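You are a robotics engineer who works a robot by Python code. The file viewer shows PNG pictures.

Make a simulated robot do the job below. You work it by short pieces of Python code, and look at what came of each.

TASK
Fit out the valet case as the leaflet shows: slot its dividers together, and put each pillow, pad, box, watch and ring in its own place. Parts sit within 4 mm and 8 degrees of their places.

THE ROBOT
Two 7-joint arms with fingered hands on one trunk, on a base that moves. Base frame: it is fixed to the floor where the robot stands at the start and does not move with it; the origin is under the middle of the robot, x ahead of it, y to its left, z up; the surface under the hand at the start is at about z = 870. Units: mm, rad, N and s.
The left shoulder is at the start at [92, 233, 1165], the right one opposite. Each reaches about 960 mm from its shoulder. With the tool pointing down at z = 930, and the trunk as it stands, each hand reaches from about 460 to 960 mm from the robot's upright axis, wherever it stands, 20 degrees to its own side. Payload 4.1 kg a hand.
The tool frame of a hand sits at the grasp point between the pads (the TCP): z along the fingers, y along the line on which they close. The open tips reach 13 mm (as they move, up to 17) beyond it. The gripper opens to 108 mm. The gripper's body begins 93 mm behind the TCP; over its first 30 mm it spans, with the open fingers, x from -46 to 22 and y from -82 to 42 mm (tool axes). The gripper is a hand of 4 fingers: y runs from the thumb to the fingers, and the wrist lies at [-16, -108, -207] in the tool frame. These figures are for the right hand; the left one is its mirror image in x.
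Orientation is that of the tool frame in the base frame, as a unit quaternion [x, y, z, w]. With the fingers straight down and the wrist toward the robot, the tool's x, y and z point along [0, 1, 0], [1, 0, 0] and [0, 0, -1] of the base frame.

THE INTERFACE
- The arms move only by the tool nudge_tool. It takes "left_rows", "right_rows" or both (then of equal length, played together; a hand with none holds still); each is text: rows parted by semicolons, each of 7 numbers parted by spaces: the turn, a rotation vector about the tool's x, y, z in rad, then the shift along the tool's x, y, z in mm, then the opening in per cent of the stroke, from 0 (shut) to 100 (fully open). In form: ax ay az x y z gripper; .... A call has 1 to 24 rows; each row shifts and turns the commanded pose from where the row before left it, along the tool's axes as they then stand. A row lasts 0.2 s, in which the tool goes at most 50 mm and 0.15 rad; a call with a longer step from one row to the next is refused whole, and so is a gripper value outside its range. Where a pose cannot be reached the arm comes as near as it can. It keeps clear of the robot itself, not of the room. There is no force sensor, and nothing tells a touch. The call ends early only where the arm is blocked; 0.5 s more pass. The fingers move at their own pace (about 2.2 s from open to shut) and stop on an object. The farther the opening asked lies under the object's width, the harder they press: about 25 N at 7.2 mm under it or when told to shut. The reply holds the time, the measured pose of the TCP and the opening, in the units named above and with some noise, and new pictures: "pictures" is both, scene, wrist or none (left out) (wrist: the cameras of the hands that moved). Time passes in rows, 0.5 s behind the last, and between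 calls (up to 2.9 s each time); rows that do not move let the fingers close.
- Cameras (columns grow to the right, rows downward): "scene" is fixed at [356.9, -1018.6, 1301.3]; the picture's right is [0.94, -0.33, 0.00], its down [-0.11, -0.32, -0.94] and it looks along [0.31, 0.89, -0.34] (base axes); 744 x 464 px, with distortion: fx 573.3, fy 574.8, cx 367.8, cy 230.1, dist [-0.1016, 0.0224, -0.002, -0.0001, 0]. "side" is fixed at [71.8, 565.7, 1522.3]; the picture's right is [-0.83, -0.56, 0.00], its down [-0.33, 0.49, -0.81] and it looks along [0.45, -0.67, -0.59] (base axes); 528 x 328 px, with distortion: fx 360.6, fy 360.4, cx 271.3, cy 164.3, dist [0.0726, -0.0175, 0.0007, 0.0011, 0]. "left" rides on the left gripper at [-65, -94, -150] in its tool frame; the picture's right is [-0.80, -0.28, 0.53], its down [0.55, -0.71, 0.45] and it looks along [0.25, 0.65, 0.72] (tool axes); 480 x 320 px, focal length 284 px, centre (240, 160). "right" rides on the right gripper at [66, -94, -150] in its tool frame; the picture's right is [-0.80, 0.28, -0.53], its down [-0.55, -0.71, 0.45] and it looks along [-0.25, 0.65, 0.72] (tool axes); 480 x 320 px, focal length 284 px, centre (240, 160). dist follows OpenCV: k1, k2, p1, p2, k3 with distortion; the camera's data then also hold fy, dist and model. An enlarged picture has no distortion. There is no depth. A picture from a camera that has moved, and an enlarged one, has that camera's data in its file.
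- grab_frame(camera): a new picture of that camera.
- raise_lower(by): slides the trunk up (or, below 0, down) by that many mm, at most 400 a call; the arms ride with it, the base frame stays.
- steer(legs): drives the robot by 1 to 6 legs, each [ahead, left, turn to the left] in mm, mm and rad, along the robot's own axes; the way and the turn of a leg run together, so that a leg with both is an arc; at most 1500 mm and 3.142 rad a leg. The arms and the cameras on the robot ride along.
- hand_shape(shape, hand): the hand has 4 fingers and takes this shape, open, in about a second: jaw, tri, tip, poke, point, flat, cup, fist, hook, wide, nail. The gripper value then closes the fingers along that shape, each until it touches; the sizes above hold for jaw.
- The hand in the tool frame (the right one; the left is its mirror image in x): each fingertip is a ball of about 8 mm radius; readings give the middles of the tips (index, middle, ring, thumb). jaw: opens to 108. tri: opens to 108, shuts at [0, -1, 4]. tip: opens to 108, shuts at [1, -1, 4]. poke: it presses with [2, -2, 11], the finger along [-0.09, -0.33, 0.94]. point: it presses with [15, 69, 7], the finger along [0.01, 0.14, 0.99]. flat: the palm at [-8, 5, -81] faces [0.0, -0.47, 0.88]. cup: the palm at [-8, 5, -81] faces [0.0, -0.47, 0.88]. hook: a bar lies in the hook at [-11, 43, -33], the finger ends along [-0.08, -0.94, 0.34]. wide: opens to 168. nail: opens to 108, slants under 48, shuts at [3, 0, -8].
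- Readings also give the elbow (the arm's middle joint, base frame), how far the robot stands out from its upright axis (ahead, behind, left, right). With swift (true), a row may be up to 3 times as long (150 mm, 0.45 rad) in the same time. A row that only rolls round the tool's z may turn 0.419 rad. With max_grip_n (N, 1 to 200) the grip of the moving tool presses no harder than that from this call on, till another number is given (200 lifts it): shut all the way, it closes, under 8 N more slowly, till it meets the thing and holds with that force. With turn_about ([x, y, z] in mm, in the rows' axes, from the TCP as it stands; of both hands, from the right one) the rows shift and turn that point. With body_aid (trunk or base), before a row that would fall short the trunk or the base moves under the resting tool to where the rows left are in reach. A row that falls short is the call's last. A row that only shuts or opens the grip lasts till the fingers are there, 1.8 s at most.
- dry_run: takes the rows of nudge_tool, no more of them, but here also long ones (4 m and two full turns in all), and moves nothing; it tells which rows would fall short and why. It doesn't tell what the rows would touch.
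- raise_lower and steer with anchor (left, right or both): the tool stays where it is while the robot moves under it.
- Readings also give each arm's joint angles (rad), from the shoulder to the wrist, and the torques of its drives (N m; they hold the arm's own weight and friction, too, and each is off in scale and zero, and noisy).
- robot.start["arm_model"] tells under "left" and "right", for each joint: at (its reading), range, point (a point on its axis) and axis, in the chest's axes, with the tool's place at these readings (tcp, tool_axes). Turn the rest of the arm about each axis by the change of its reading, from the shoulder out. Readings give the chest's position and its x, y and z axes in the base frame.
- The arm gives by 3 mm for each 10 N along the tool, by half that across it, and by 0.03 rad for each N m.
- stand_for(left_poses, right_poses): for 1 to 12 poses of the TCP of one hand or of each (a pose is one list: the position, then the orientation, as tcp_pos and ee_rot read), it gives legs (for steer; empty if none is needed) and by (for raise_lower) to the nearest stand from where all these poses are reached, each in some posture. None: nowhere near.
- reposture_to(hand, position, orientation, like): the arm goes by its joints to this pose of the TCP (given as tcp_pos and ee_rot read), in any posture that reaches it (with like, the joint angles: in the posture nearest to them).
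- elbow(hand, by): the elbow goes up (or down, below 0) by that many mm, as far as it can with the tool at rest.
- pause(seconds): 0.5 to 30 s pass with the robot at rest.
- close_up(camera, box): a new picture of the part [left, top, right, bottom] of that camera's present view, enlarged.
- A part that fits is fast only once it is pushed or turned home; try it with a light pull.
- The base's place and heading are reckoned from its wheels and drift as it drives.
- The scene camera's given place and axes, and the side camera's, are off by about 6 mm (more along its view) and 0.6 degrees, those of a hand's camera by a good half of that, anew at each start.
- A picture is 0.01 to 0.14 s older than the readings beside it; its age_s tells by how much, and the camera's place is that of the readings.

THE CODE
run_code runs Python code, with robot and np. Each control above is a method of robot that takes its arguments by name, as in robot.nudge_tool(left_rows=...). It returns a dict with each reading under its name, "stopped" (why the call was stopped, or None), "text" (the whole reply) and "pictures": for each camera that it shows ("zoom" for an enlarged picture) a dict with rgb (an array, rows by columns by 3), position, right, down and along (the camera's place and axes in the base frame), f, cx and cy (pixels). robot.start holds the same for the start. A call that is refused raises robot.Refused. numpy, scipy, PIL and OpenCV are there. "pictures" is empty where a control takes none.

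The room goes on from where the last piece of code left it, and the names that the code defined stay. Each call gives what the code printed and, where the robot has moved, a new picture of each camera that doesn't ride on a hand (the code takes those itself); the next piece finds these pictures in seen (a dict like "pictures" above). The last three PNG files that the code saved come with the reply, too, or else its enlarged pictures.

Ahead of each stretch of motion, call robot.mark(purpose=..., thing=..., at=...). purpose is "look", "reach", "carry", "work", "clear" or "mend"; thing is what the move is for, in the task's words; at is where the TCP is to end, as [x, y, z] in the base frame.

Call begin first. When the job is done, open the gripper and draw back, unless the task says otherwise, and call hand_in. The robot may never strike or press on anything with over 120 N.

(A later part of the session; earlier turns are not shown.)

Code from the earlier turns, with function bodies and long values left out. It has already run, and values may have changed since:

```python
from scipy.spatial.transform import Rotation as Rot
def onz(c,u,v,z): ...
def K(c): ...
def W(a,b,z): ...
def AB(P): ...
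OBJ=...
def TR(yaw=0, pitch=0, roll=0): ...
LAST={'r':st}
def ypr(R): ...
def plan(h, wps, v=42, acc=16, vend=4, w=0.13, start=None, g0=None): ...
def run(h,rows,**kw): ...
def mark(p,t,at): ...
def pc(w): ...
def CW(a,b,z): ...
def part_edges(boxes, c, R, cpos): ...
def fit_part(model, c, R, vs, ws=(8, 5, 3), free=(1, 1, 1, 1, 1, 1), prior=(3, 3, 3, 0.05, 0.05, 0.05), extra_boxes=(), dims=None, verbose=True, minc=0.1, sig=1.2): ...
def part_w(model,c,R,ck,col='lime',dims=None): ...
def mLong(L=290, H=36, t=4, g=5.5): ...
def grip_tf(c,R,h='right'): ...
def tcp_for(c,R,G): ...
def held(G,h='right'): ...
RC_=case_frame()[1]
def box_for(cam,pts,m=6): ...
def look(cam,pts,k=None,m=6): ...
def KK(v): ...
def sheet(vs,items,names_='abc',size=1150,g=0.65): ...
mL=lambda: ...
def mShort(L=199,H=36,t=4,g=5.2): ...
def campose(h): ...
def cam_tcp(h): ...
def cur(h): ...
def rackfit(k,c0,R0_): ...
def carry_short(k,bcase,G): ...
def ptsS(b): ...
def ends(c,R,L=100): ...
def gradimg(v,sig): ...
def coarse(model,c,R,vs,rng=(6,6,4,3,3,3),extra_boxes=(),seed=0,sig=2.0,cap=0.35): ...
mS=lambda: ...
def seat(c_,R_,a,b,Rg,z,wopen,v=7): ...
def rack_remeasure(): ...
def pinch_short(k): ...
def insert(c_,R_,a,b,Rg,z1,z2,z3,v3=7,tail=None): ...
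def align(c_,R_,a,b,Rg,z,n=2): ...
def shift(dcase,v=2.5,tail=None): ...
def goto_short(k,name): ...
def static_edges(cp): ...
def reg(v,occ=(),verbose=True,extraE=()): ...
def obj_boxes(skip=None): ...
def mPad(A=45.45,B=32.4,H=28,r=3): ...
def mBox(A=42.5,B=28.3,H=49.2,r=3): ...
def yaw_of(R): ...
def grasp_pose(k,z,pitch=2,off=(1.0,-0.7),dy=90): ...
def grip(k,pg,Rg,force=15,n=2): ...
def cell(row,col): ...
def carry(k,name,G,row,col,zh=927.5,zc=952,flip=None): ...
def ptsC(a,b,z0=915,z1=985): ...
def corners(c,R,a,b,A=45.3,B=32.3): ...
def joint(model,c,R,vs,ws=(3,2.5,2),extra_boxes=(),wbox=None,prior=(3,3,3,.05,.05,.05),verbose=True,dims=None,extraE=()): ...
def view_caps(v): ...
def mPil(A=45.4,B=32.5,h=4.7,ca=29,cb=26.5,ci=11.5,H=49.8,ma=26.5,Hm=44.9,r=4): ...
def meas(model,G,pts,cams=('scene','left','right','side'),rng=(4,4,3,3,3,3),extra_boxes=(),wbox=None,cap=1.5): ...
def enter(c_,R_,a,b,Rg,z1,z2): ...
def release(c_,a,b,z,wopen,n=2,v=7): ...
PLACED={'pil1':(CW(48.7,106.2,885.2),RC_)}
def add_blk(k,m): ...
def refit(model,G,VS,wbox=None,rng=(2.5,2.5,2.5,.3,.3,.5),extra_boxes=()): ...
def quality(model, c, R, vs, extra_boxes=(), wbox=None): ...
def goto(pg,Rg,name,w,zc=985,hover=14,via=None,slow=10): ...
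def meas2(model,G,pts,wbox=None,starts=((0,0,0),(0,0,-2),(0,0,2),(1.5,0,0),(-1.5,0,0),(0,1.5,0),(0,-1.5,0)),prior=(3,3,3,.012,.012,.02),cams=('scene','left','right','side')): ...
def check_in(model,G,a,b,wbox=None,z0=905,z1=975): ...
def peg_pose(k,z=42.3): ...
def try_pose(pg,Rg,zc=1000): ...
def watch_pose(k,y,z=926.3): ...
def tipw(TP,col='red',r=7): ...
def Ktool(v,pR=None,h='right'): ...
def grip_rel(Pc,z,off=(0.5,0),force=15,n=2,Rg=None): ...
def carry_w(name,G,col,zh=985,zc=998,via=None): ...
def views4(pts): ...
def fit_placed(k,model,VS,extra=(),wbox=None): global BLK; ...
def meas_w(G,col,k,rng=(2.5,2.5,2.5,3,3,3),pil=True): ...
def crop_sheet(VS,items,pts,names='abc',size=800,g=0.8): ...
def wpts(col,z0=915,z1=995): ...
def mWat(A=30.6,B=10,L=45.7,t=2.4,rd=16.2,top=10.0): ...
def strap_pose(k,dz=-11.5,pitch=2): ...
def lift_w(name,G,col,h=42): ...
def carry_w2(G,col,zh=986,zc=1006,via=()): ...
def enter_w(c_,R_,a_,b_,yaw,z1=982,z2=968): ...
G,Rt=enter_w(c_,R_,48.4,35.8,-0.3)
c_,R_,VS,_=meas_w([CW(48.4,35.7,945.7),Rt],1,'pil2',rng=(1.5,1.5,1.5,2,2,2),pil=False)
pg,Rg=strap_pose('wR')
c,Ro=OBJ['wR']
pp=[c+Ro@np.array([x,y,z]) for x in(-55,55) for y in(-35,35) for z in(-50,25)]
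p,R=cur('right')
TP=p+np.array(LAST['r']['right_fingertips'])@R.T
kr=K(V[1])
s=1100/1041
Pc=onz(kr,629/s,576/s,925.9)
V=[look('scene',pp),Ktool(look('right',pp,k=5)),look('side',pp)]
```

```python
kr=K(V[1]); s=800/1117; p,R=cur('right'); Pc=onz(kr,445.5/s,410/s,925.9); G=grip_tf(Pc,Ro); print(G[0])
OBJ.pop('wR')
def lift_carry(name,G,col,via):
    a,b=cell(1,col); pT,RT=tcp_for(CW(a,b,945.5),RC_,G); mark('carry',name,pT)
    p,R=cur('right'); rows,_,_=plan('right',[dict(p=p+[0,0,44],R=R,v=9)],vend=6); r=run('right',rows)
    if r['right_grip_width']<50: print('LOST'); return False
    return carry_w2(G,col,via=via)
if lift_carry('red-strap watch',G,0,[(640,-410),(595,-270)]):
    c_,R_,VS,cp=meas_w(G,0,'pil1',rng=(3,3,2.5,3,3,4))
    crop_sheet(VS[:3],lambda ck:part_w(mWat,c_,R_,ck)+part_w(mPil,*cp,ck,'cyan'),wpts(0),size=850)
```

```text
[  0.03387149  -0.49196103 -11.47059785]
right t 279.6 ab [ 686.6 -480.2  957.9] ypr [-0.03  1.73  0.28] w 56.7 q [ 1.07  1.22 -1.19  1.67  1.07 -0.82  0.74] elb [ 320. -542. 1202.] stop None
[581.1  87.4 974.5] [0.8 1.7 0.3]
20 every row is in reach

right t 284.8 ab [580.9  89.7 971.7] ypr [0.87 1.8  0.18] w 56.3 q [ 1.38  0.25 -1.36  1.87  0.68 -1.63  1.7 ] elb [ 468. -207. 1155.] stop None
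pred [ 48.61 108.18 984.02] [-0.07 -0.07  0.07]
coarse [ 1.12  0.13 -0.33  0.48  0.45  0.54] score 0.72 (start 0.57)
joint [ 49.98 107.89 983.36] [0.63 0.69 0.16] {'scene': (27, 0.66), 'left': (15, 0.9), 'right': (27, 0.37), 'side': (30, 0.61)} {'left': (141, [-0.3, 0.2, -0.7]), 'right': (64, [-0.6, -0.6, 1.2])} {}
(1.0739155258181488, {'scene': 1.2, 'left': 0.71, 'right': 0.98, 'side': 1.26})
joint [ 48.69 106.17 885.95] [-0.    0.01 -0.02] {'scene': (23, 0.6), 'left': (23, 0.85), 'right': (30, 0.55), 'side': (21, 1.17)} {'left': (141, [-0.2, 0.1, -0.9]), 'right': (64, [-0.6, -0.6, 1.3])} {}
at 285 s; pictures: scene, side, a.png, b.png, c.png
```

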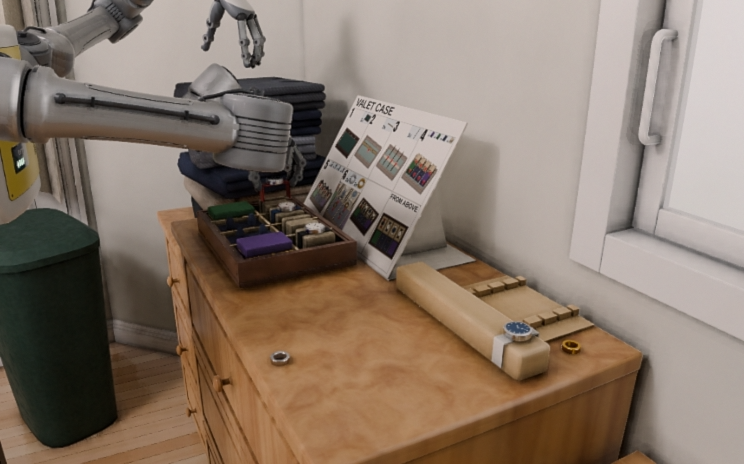

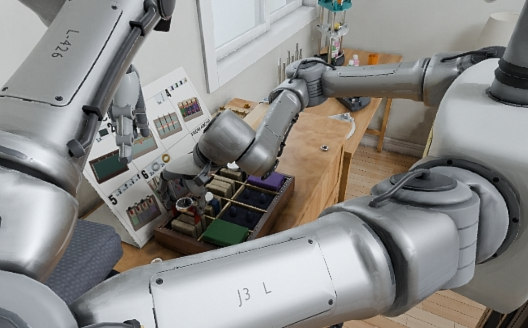

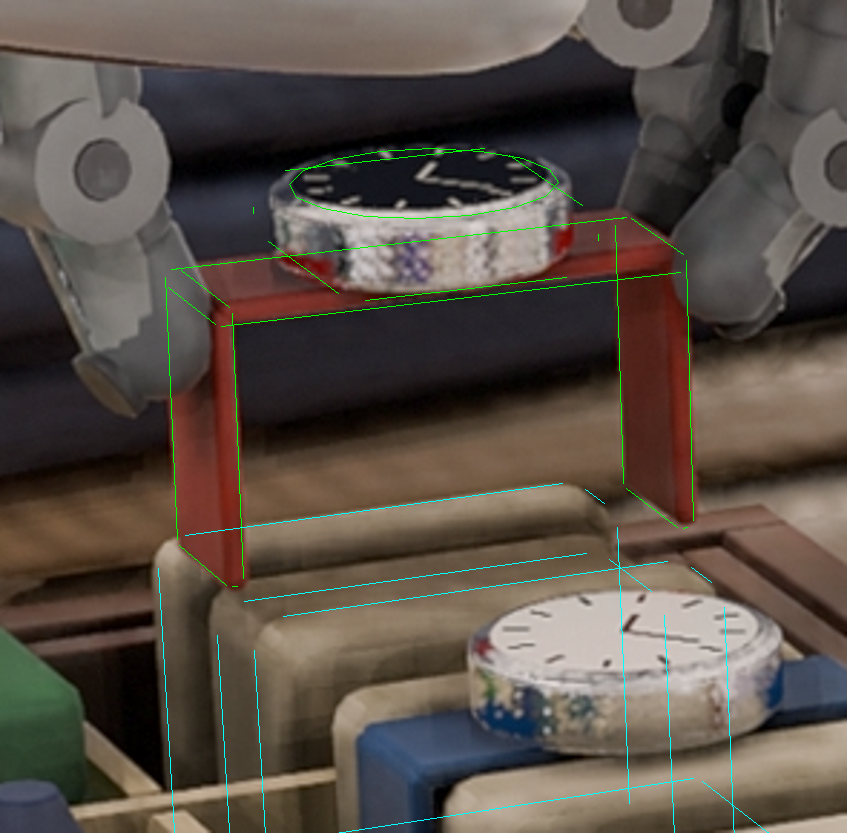

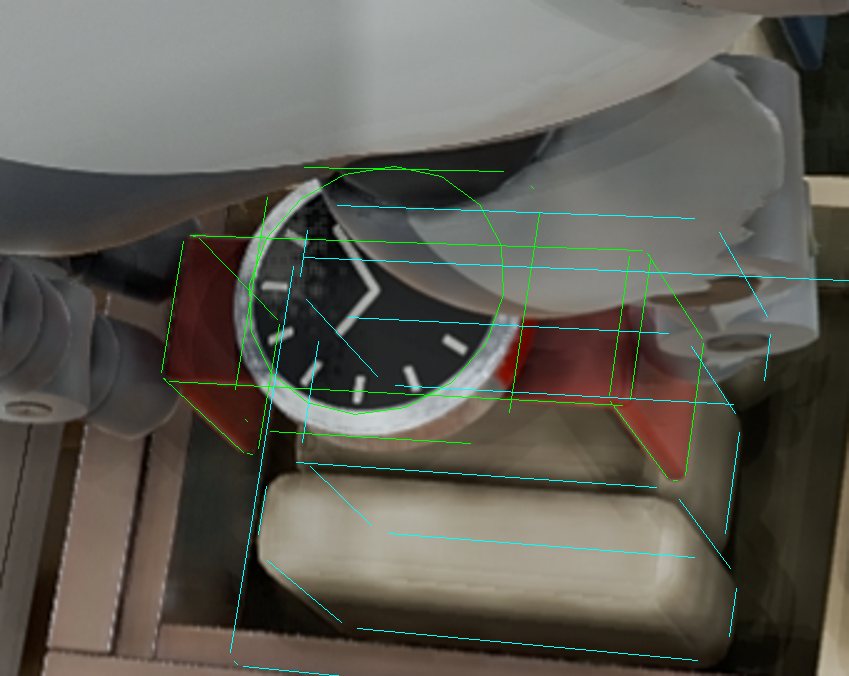

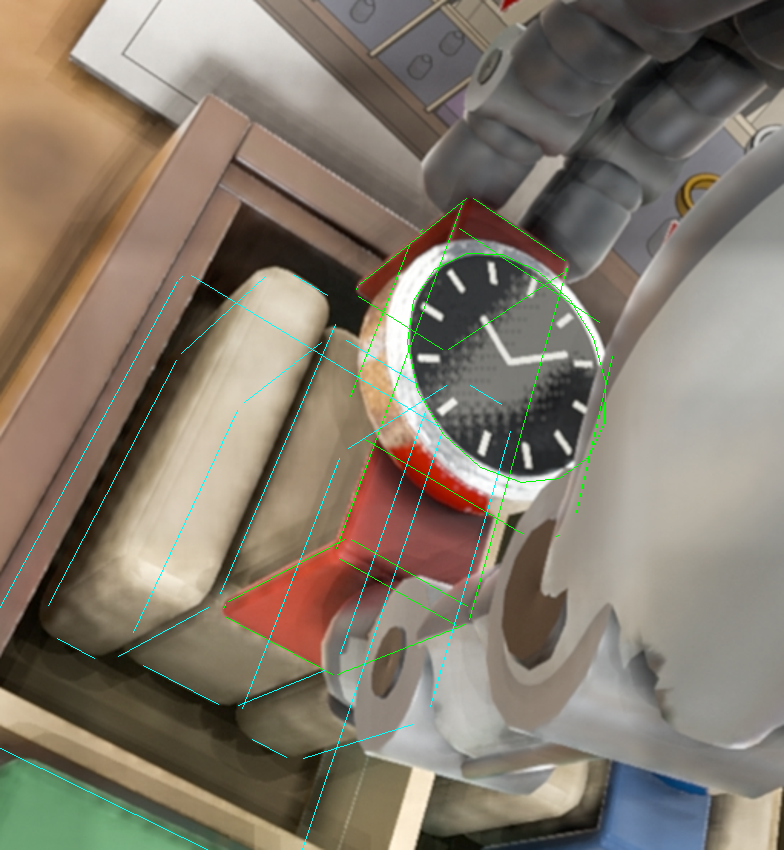

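```python
G,Rt=enter_w(c_,R_,48.7,106.8,0,z1=980.5)
c_,R_,VS,_=meas_w(G,0,'pil1',rng=(1.5,1.5,1.5,2,2,2),pil=False)
crop_sheet(VS[:3],lambda ck:part_w(mWat,c_,R_,ck),wpts(0),size=700)
```

```text
right t 286.3 ab [580.4  88.7 958.1] ypr [ 0.39  2.66 -0.28] w 56.3 q [ 1.36  0.24 -1.39  1.86  0.64 -1.63  1.71] elb [ 461. -203. 1142.] stop None
pred [ 50.17 107.38 968.71] [ 0.12 -0.11 -0.37]
coarse [-1.46 -0.5   0.21  0.49 -0.44 -0.11] score 0.67 (start 0.43)
joint [ 49.01 106.69 968.84] [ 1.09 -0.14 -0.63] {'scene': (25, 0.7), 'left': (9, 0.4), 'right': (24, 0.45), 'side': (25, 1.06)} {'left': (133, [-0.3, 0.3, -0.7]), 'right': (69, [0.2, 0.2, -0.5])} {}
(1.0145830207972981, {'scene': 1.0, 'left': 1.09, 'right': 1.2, 'side': 0.82})
at 286 s; pictures: scene, side, a.png, b.png, c.png
```

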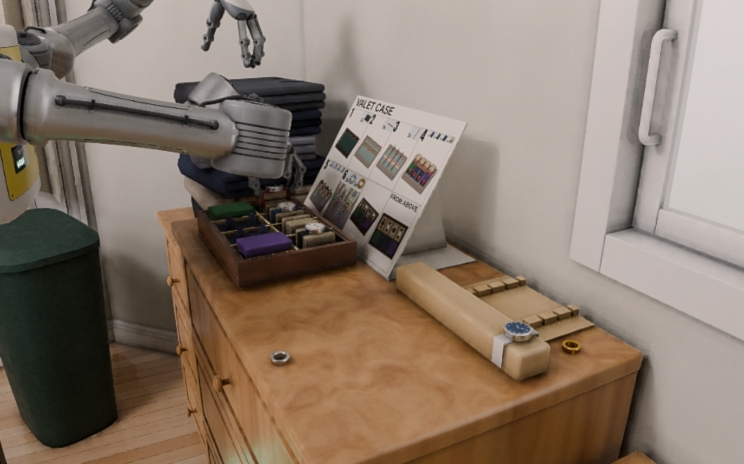

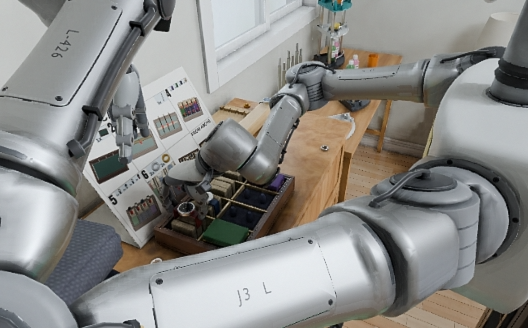

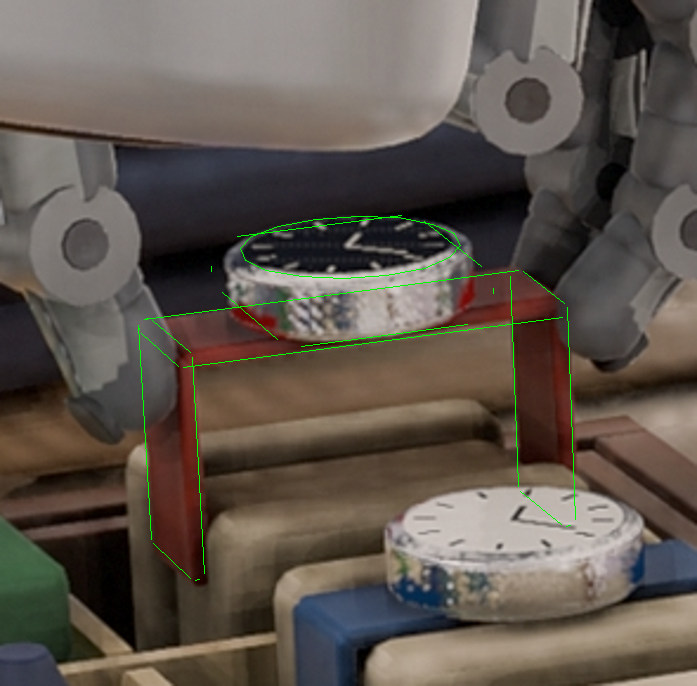

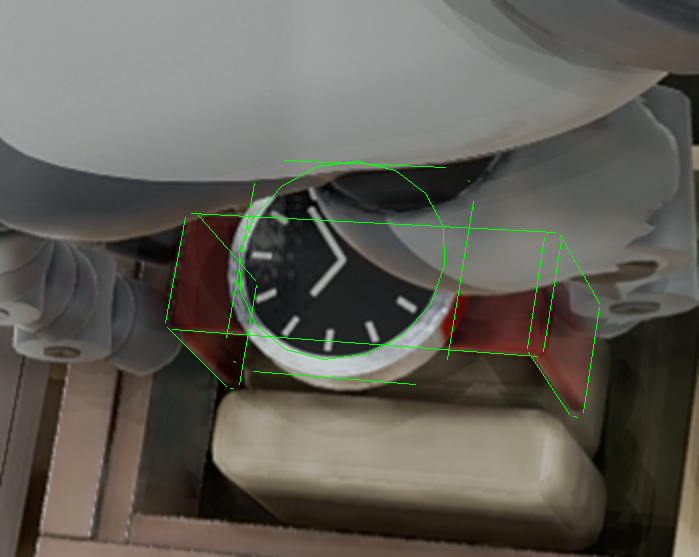

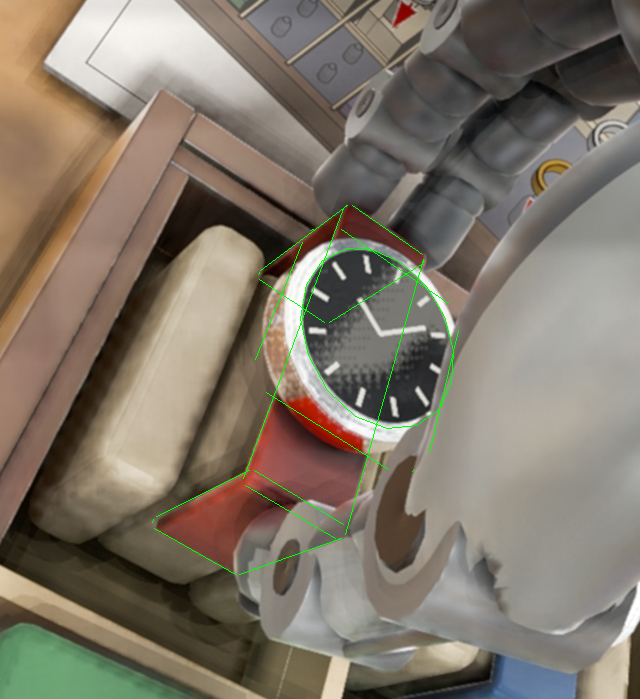

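```python
release(c_,48.7,106.7,946.3,63.5,n=2,v=5)
print(LAST['r']['right_fingertips'])
c_,R_,VS,_=meas_w([CW(48.7,106.7,946),Rt],0,'pil1',rng=(1.5,1.5,1.5,2,2,2),pil=False)
crop_sheet(VS[:3],lambda ck:part_w(mWat,c_,R_,ck),wpts(0,915,965),size=700)
p,R=cur('right')
```

```text
right t 288.8 ab [581.2  88.1 935.4] ypr [ 0.39  2.66 -0.28] w 63.6 q [ 1.34  0.24 -1.43  1.84  0.61 -1.6   1.73] elb [ 460. -206. 1133.] stop None
[[9.7, 38.6, 3.6], [-8.8, 38.3, 4.4], [-27.8, -6.7, -69.5], [-3.5, -41.0, 3.1]]
pred [ 48.7 106.7 946. ] [0. 0. 0.]
coarse [-1.18 -0.96  0.48  0.2   0.77 -0.28] score 0.73 (start 0.53)
joint [ 47.66 105.79 946.54] [ 0.78  0.61 -0.7 ] {'scene': (19, 0.45), 'left': (10, 0.59), 'right': (31, 0.54), 'side': (22, 1.11)} {'left': (134, [-0.3, 0.3, -0.5]), 'right': (63, [0.6, 0.3, 0.7])} {}
(0.9754092858510859, {'scene': 0.87, 'left': 0.96, 'right': 1.17, 'side': 0.88})
at 289 s; pictures: scene, side, a.png, b.png, c.png
```

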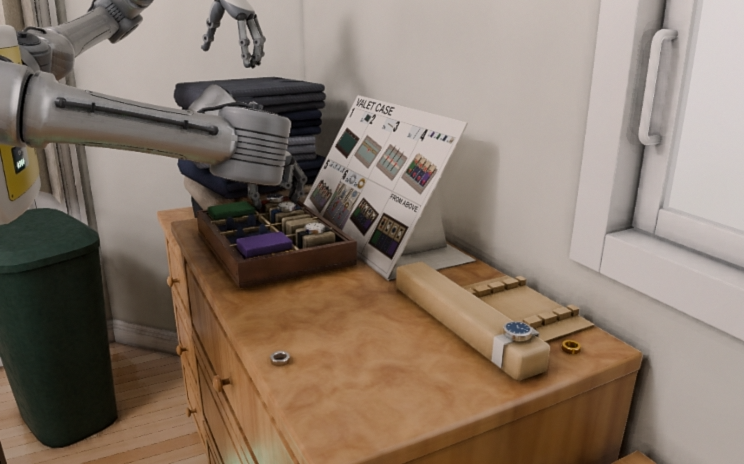

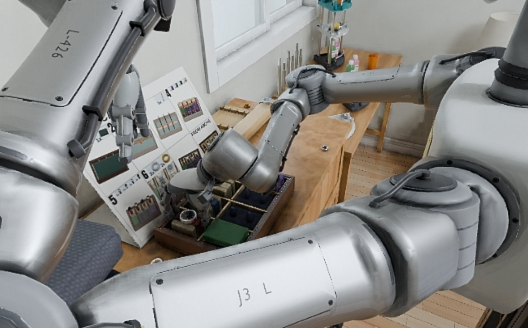

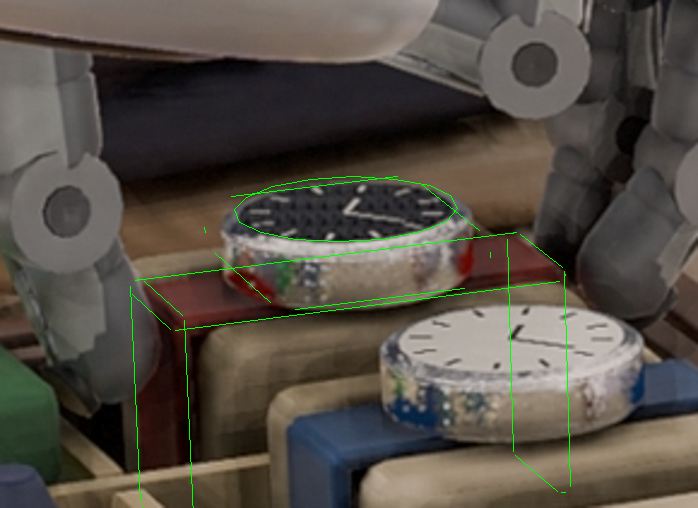

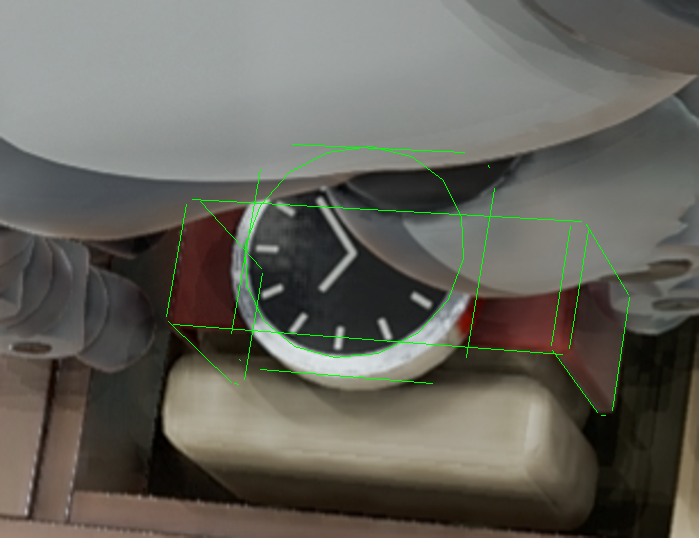

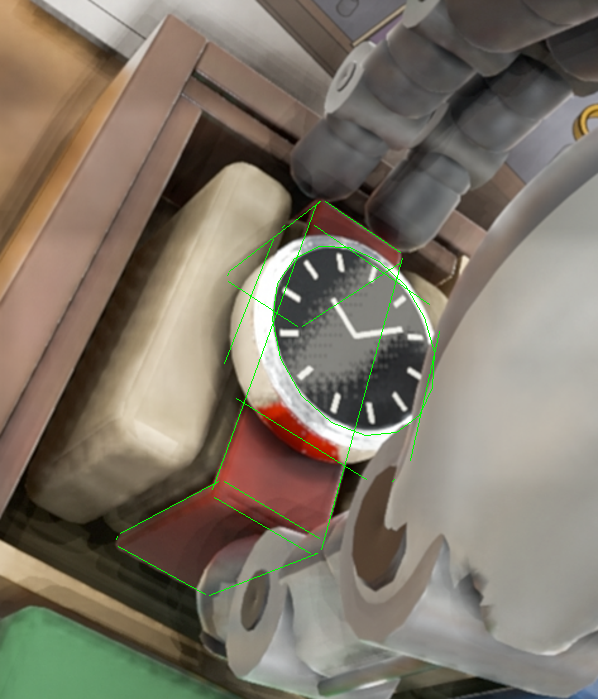

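```python
PLACED['wR']=(c_.copy(),R_.copy()); add_blk('wR',mWat)
VRING4=VS[2]
pg,Rg=strap_pose('wW'); print(AB(pg),ypr(Rg))
ok=goto(pg,Rg,'white-strap watch',74,zc=984,hover=20,via=[dict(p=W(600,-280,984),R=TR(0,2),r=80,g=pc(74))])
c,Ro=OBJ['wW']; pp=[c+Ro@np.array([x,y,z]) for x in(-55,55) for y in(-35,35) for z in(-50,25)]
V=[look('scene',pp),Ktool(look('right',pp,k=5)),VRING4]
p,R=cur('right'); TP=p+np.array(LAST['r']['right_fingertips'])@R.T
sheet(V,lambda ck:part_w(mWat,c,Ro,ck)+tipw(TP),size=900,g=0.8); print([v['rgb'].shape for v in V])
```

```text
[ 688.8 -555.5  914.2] [ 8.20826428e-16  2.00000000e+00 -4.17087498e-17]
22 every row is in reach

right t 294.3 ab [ 690.  -555.2  935.8] ypr [-0.02  2.11  0.01] w 72.5 q [ 1.07  1.23 -1.25  1.49  1.23 -0.68  0.51] elb [ 314. -546. 1202.] stop None
err [0.8 0.4 2. ]
[(636, 748, 3), (1011, 974, 3), (899, 1199, 3)]
at 294 s; pictures: scene, side, a.png, b.png, c.png
```

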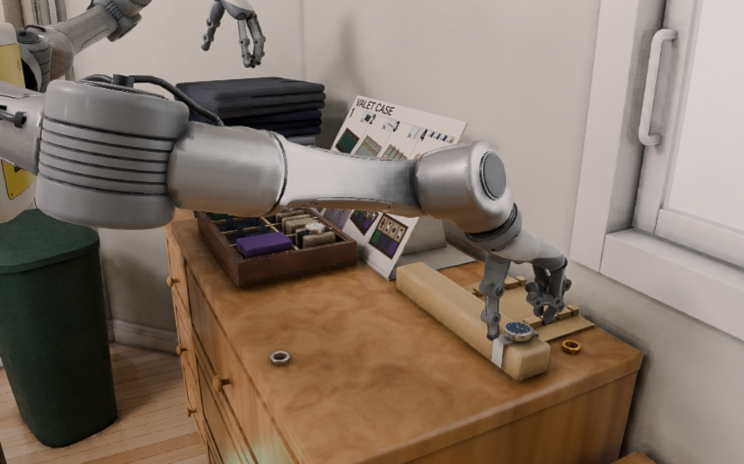

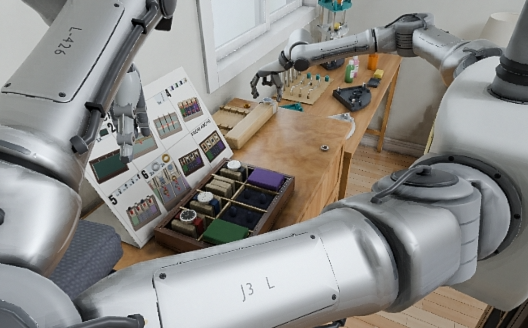

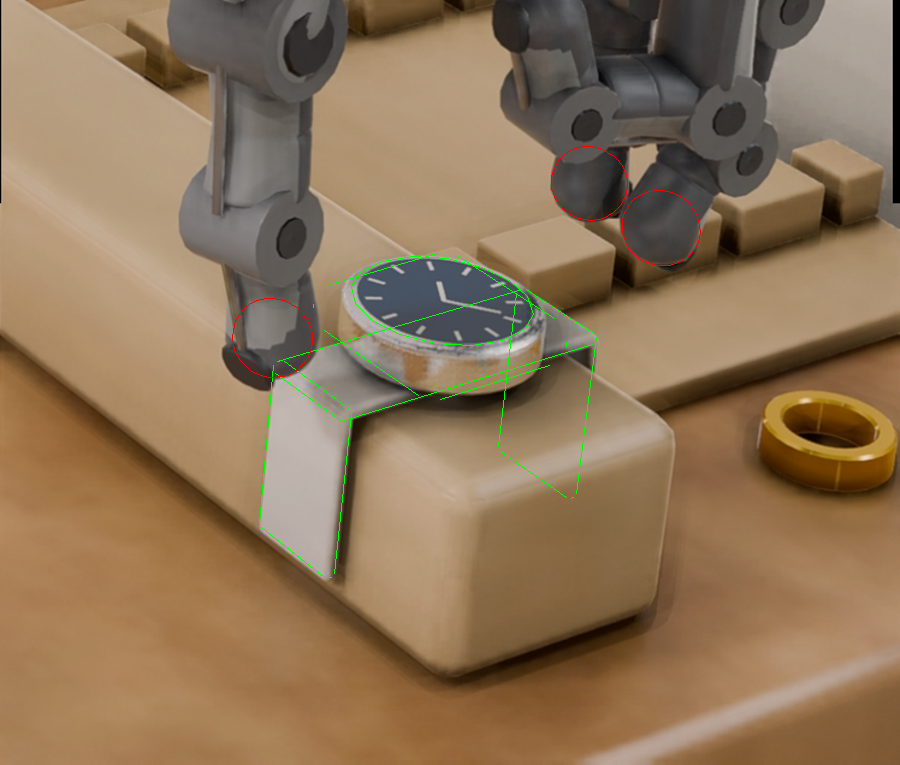

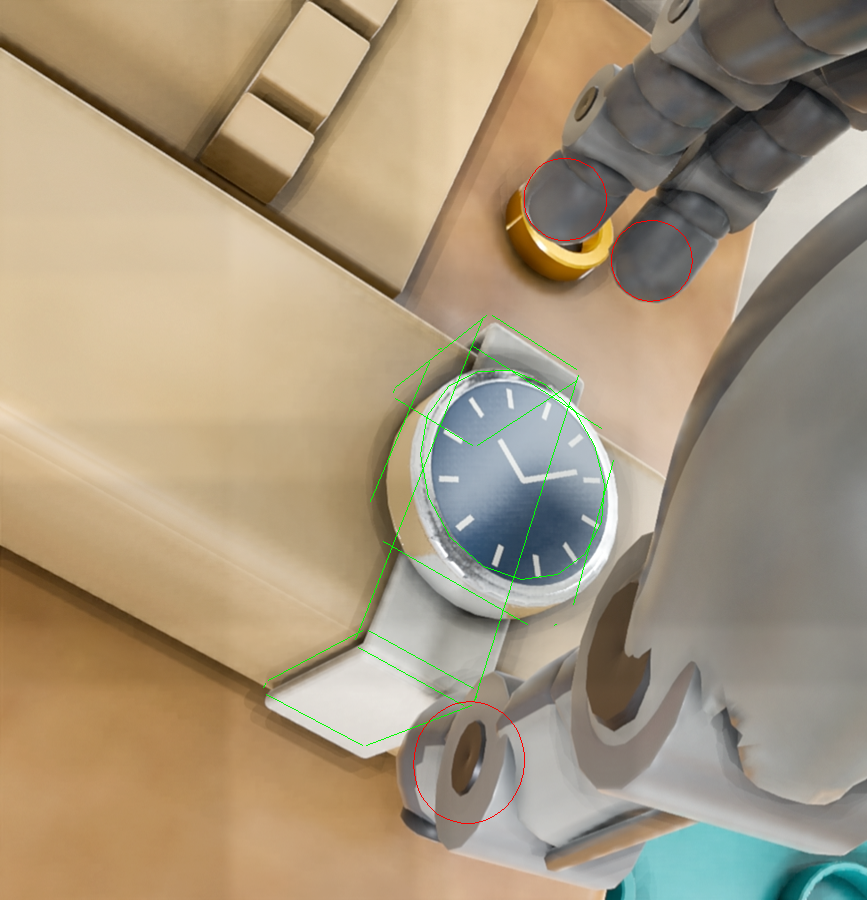

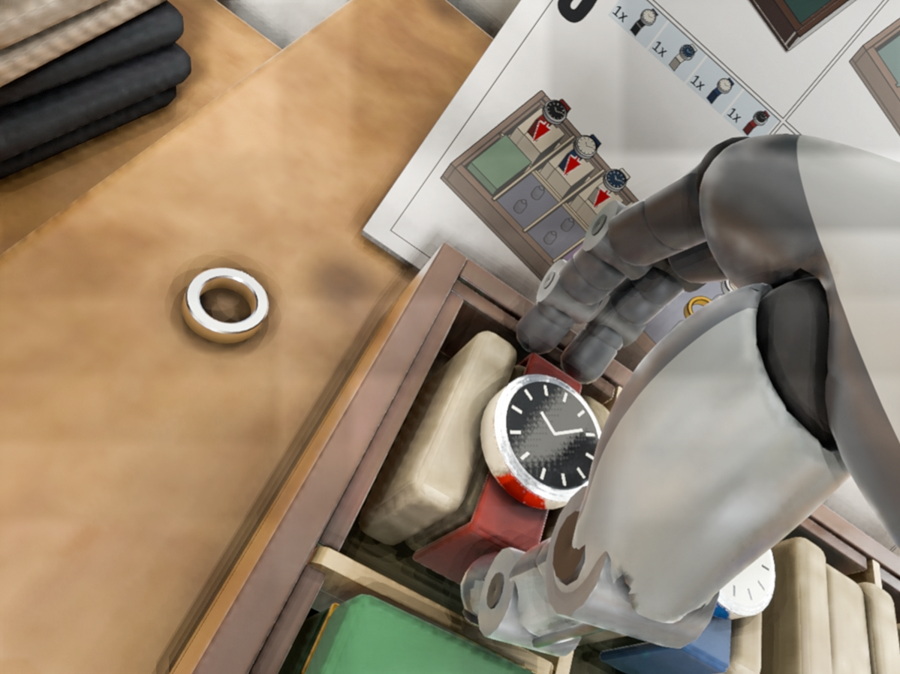

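```python
kr=K(V[1]); s=900/1011; Pc=onz(kr,524/s,481/s,925.9); print(AB(Pc)-AB(p))
grip_rel(Pc,913.8,off=(0.4,0.5),force=12)
V=[look('scene',pp),Ktool(look('right',pp,k=5)),look('side',pp)]
sheet(V[:2],lambda ck:part_w(mWat,c,Ro,ck),size=800,g=0.9); print([v['rgb'].shape for v in V])
```

```text
[ -2.24425501  -2.46953239 -10.25713135]
right t 297.4 ab [ 688.  -559.   912.3] ypr [-0.02  2.11  0.01] w 56.9 q [ 1.03  1.22 -1.25  1.46  1.2  -0.65  0.51] elb [ 314. -543. 1194.] stop None
[[9.0, 37.6, 4.7], [-8.8, 36.9, 4.4], [-27.4, -7.4, -67.0], [-3.9, -36.9, 2.5]]
[(636, 748, 3), (1129, 1046, 3), (328, 528, 3)]
at 297 s; pictures: scene, side, a.png, b.png
```

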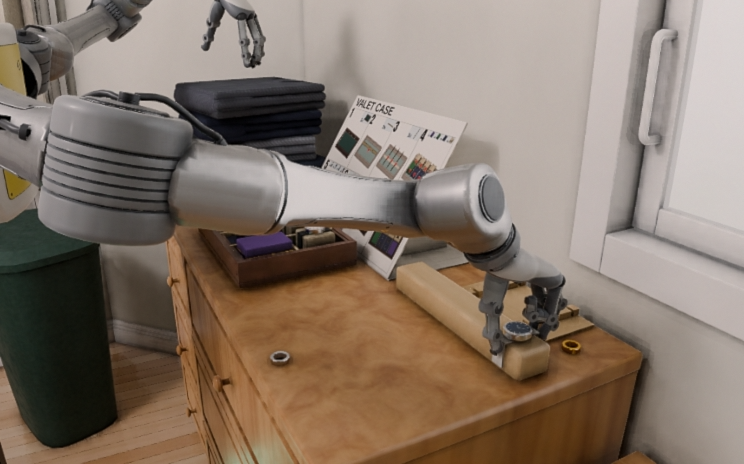

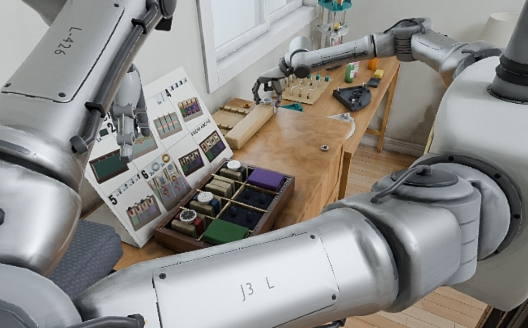

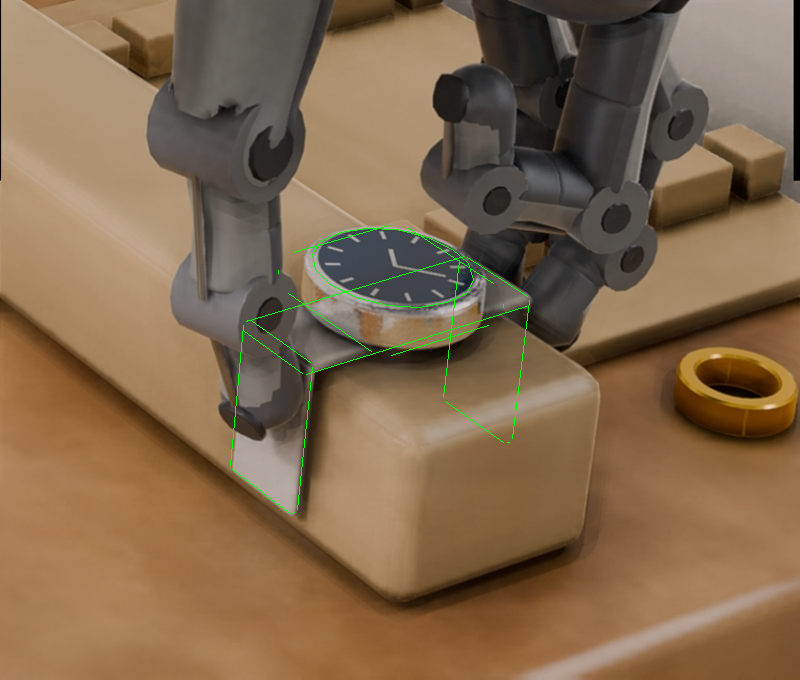

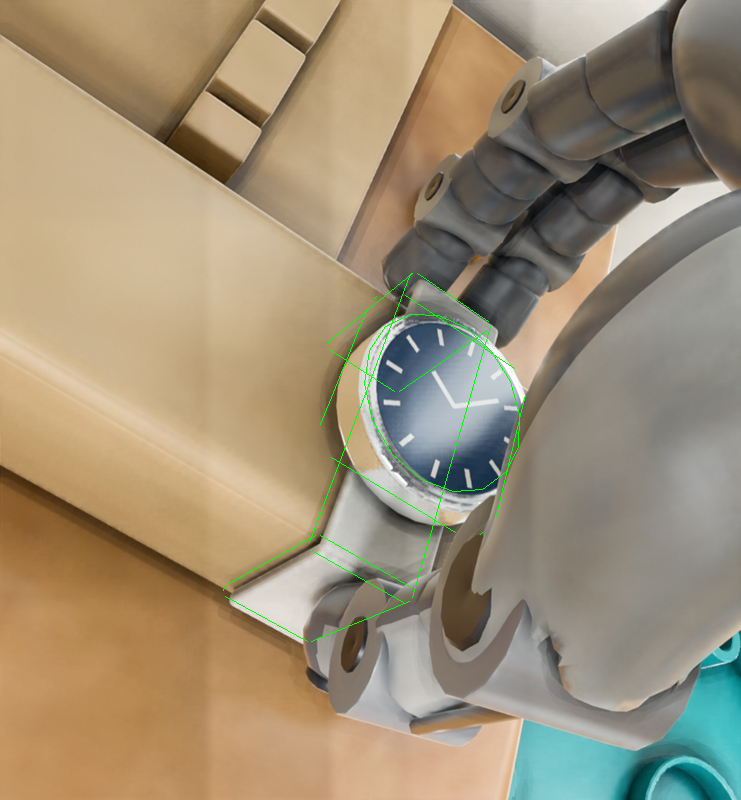

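```python
kr=K(V[1]); s=800/1129; p,R=cur('right'); Pc=onz(kr,455.5/s,407/s,925.9); G=grip_tf(Pc,Ro); print(G[0])
OBJ.pop('wW')
if lift_carry('white-strap watch',G,2,[(645,-470),(595,-280)]):
    c_,R_,VS,cp=meas_w(G,2,'pil3',rng=(3,3,2.5,3,3,4))
    crop_sheet(VS[:3],lambda ck:part_w(mWat,c_,R_,ck)+part_w(mPil,*cp,ck,'red'),wpts(2),size=850)
```

```text
[  0.28202152  -0.12338293 -13.82213603]
right t 298.9 ab [ 687.4 -557.7  956.5] ypr [-0.02  2.11  0.01] w 56.2 q [ 1.09  1.25 -1.22  1.5   1.25 -0.72  0.49] elb [ 312. -552. 1214.] stop None
[582.6 -55.  972.2] [ 0.7  2.1 -0.1]
18 every row is in reach

right t 303.7 ab [582.1 -54.8 972.1] ypr [ 0.88  2.09 -0.33] w 56.2 q [ 1.28  0.61 -1.36  2.13  0.65 -1.56  1.62] elb [ 449. -343. 1160.] stop None
pred [ 48.21 -35.76 985.54] [-0.24 -0.06  0.19]
coarse [ 0.25 -0.1  -0.1   0.76  0.21  0.32] score 0.75 (start 0.69)
joint [ 48.65 -36.24 985.03] [1.82 0.44 0.21] {'scene': (26, 0.93), 'left': (27, 0.71), 'right': (31, 0.56), 'side': (30, 0.58)} {'left': (293, [0.0, 0.1, -0.6]), 'right': (165, [0.2, -0.4, 0.4])} {}
(1.630550259436633, {'scene': 0.93, 'left': 1.86, 'right': 1.87, 'side': 1.89})
joint [ 48.72 -35.33 885.72] [ 0.02 -0.   -0.01] {'scene': (22, 0.71), 'left': (27, 0.94), 'right': (26, 0.44), 'side': (19, 0.81)} {'left': (293, [-0.1, 0.1, -0.5]), 'right': (164, [0.2, -0.2, 0.5])} {}
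at 304 s; pictures: scene, side, a.png, b.png, c.png
```

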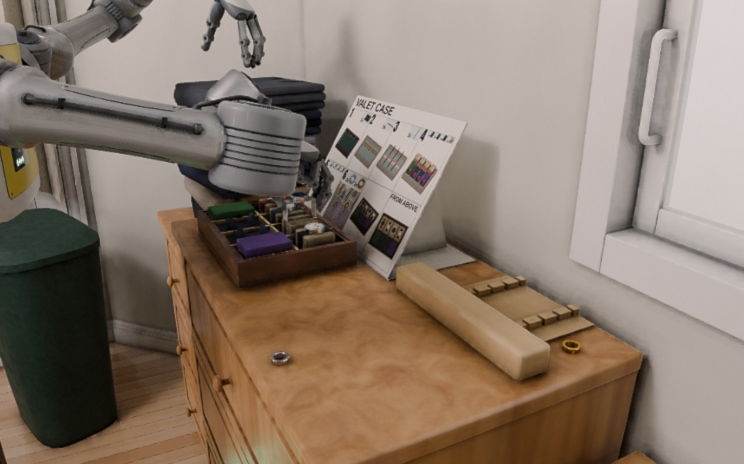

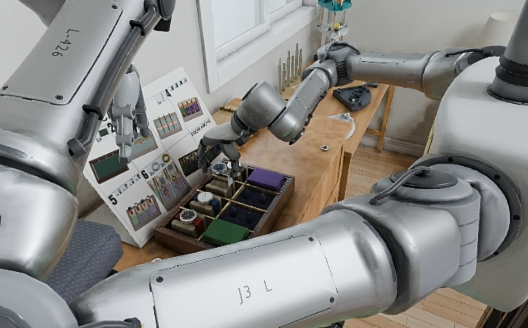

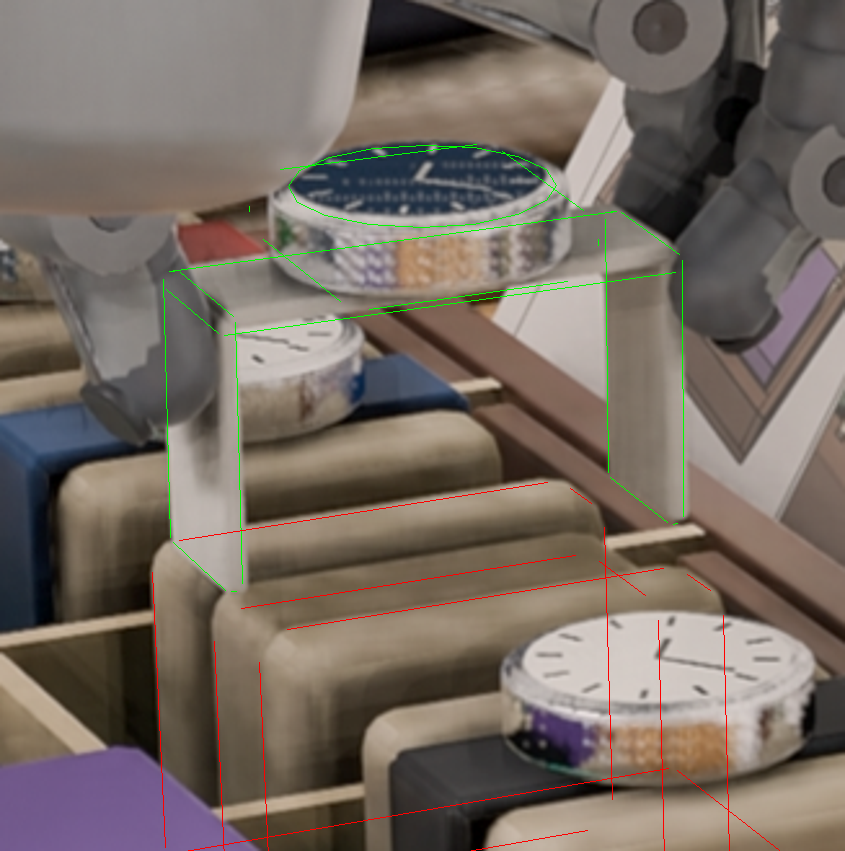

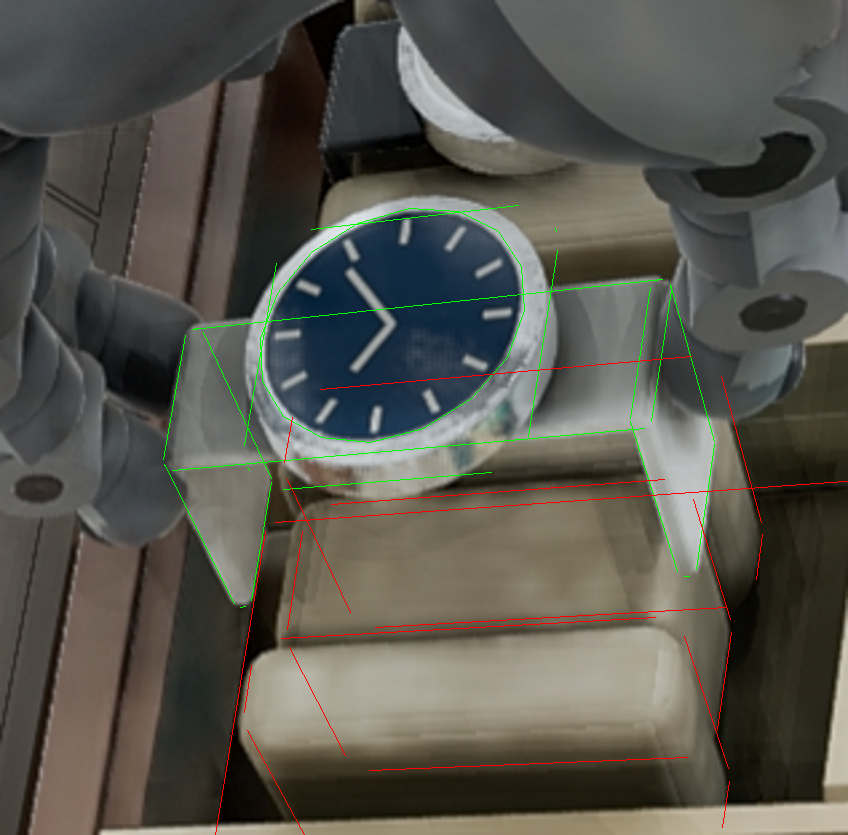

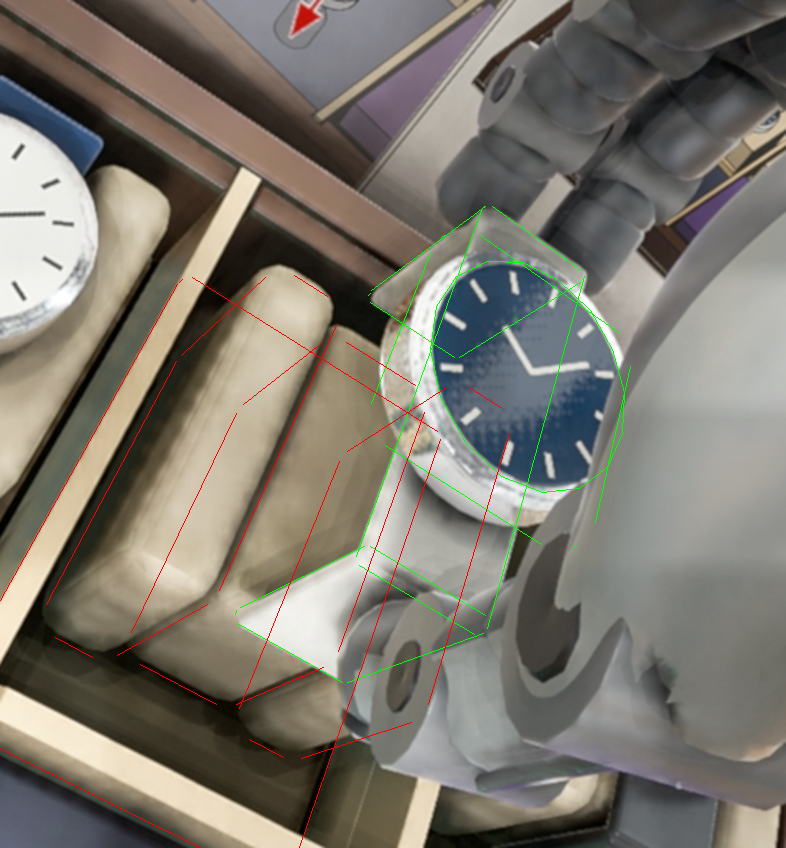

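```python
R_=RC_@Rot.from_euler('xyz',[1.0,0.3,0.2],degrees=True).as_matrix(); c_=CW(48.6,-36.0,985.2)
G,Rt=enter_w(c_,R_,48.7,-35.4,0,z1=981.5)
c_,R_,VS,_=meas_w(G,2,'pil3',rng=(1.5,1.5,1.5,2,2,2),pil=False)
crop_sheet(VS[:3],lambda ck:part_w(mWat,c_,R_,ck),wpts(2),size=700)
```

```text
right t 305.2 ab [582.3 -52.7 960.4] ypr [ 0.97  2.36 -1.  ] w 55.7 q [ 1.26  0.59 -1.38  2.11  0.62 -1.56  1.62] elb [ 449. -340. 1147.] stop None
pred [ 48.75 -32.92 972.91] [0.34 0.05 0.22]
coarse [ 0.89  1.39  1.46 -1.96  0.6   1.93] score 0.49 (start 0.39)
joint [ 49.84 -31.35 974.2 ] [-1.53  0.71  2.08] {'scene': (16, 0.89), 'left': (18, 0.86), 'right': (19, 0.83), 'side': (20, 0.98)} {'left': (285, [0.0, -0.1, 0.2]), 'right': (160, [1.6, 0.5, 0.2])} {}
(0.7588446254114932, {'scene': 0.71, 'left': 0.59, 'right': 0.78, 'side': 0.92})
at 305 s; pictures: scene, side, a.png, b.png, c.png
```

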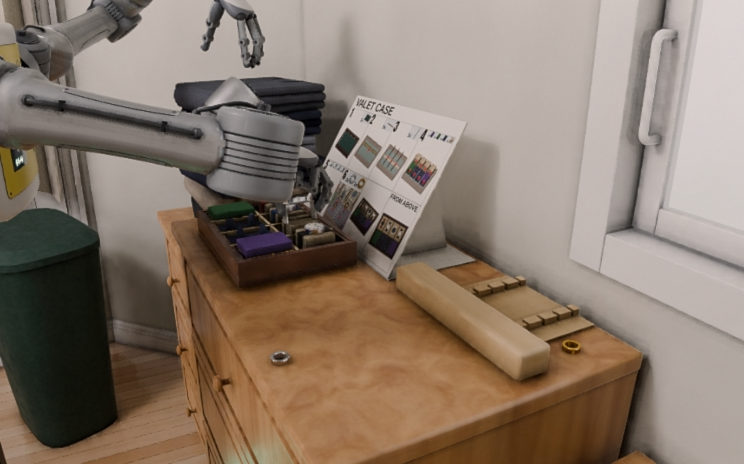

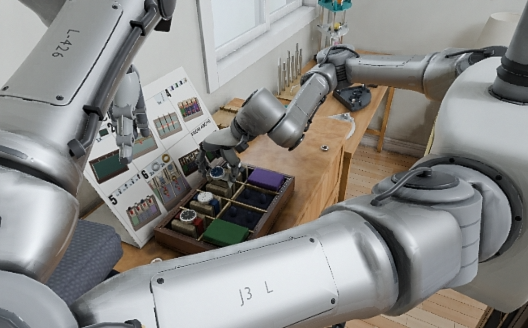

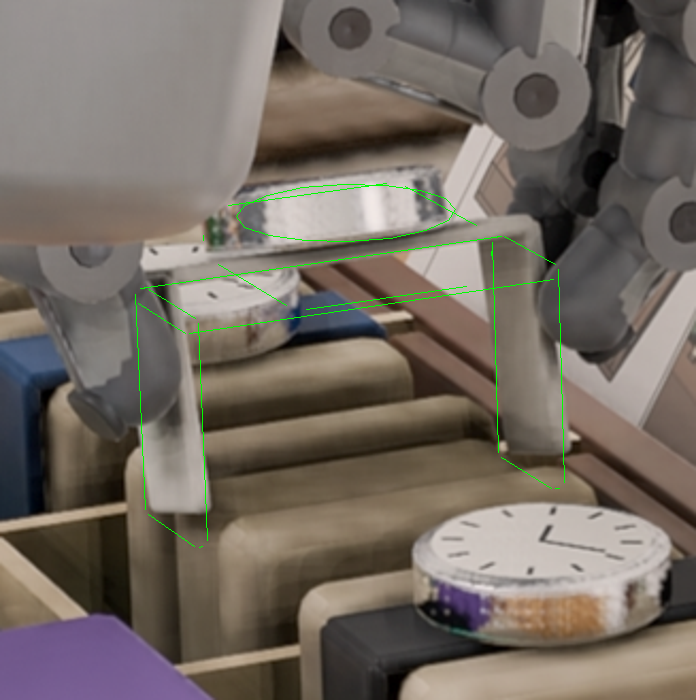

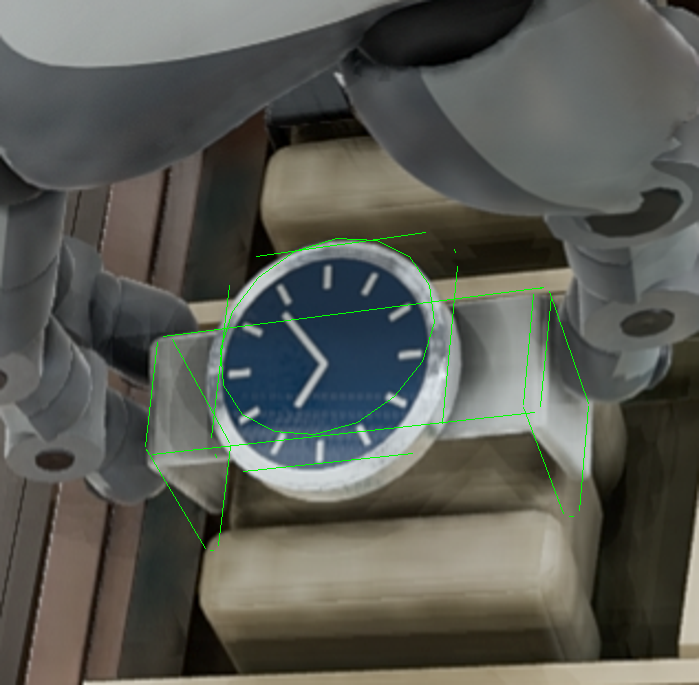

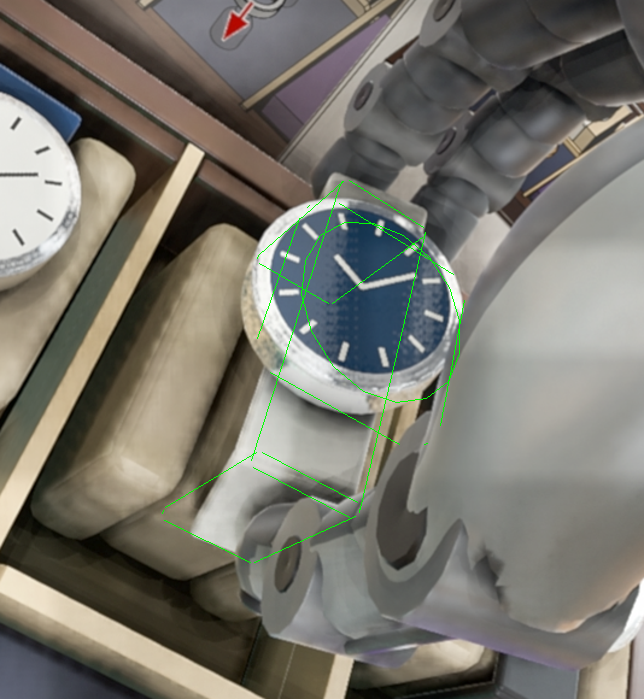

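```python
VSc=VS
p,R=cur('right'); mark('mend','white-strap watch',p+[0,0,14])
shift([[0,0,19]],v=8)
c,R=held(G); R0t=R@Rot.from_euler('x',-20,degrees=True).as_matrix(); piv=c+R@np.array([0,0,-17]); c0=piv+R0t@np.array([0,0,17])+[0,0,4]
c_,R_,VS,_=meas_w([c0,R0t],2,'pil3',rng=(3,5,6,10,5,5),pil=False)
crop_sheet(VS[:3],lambda ck:part_w(mWat,c_,R_,ck),wpts(2,915,1003),size=800); print(LAST['r']['right_fingertips'])
```

```text
right t 306.3 ab [582.5 -55.1 974.3] ypr [ 0.96  2.2  -0.99] w 53.7 q [ 1.28  0.6  -1.35  2.13  0.65 -1.58  1.62] elb [ 454. -343. 1155.] stop None
pred [ 48.91 -29.62 990.73] [-19.67   0.14   0.24]
coarse [1.14 4.37 2.75 1.88 2.36 4.24] score 0.70 (start 0.35)
joint [ 49.8  -24.88 991.77] [-16.11   3.35   3.85] {'scene': (12, 0.89), 'left': (28, 0.99), 'right': (30, 0.63), 'side': (32, 0.51)} {'left': (294, [-0.3, -0.1, 0.2]), 'right': (162, [-0.1, 0.8, 0.9])} {}
(1.3321874507298688, {'scene': 1.13, 'left': 1.52, 'right': 1.02, 'side': 1.52})
[[11.6, 37.3, 3.4], [-9.2, 34.4, 4.0], [-27.4, -4.3, -70.7], [-3.4, -35.3, 2.3]]
at 306 s; pictures: scene, side, a.png, b.png, c.png
```

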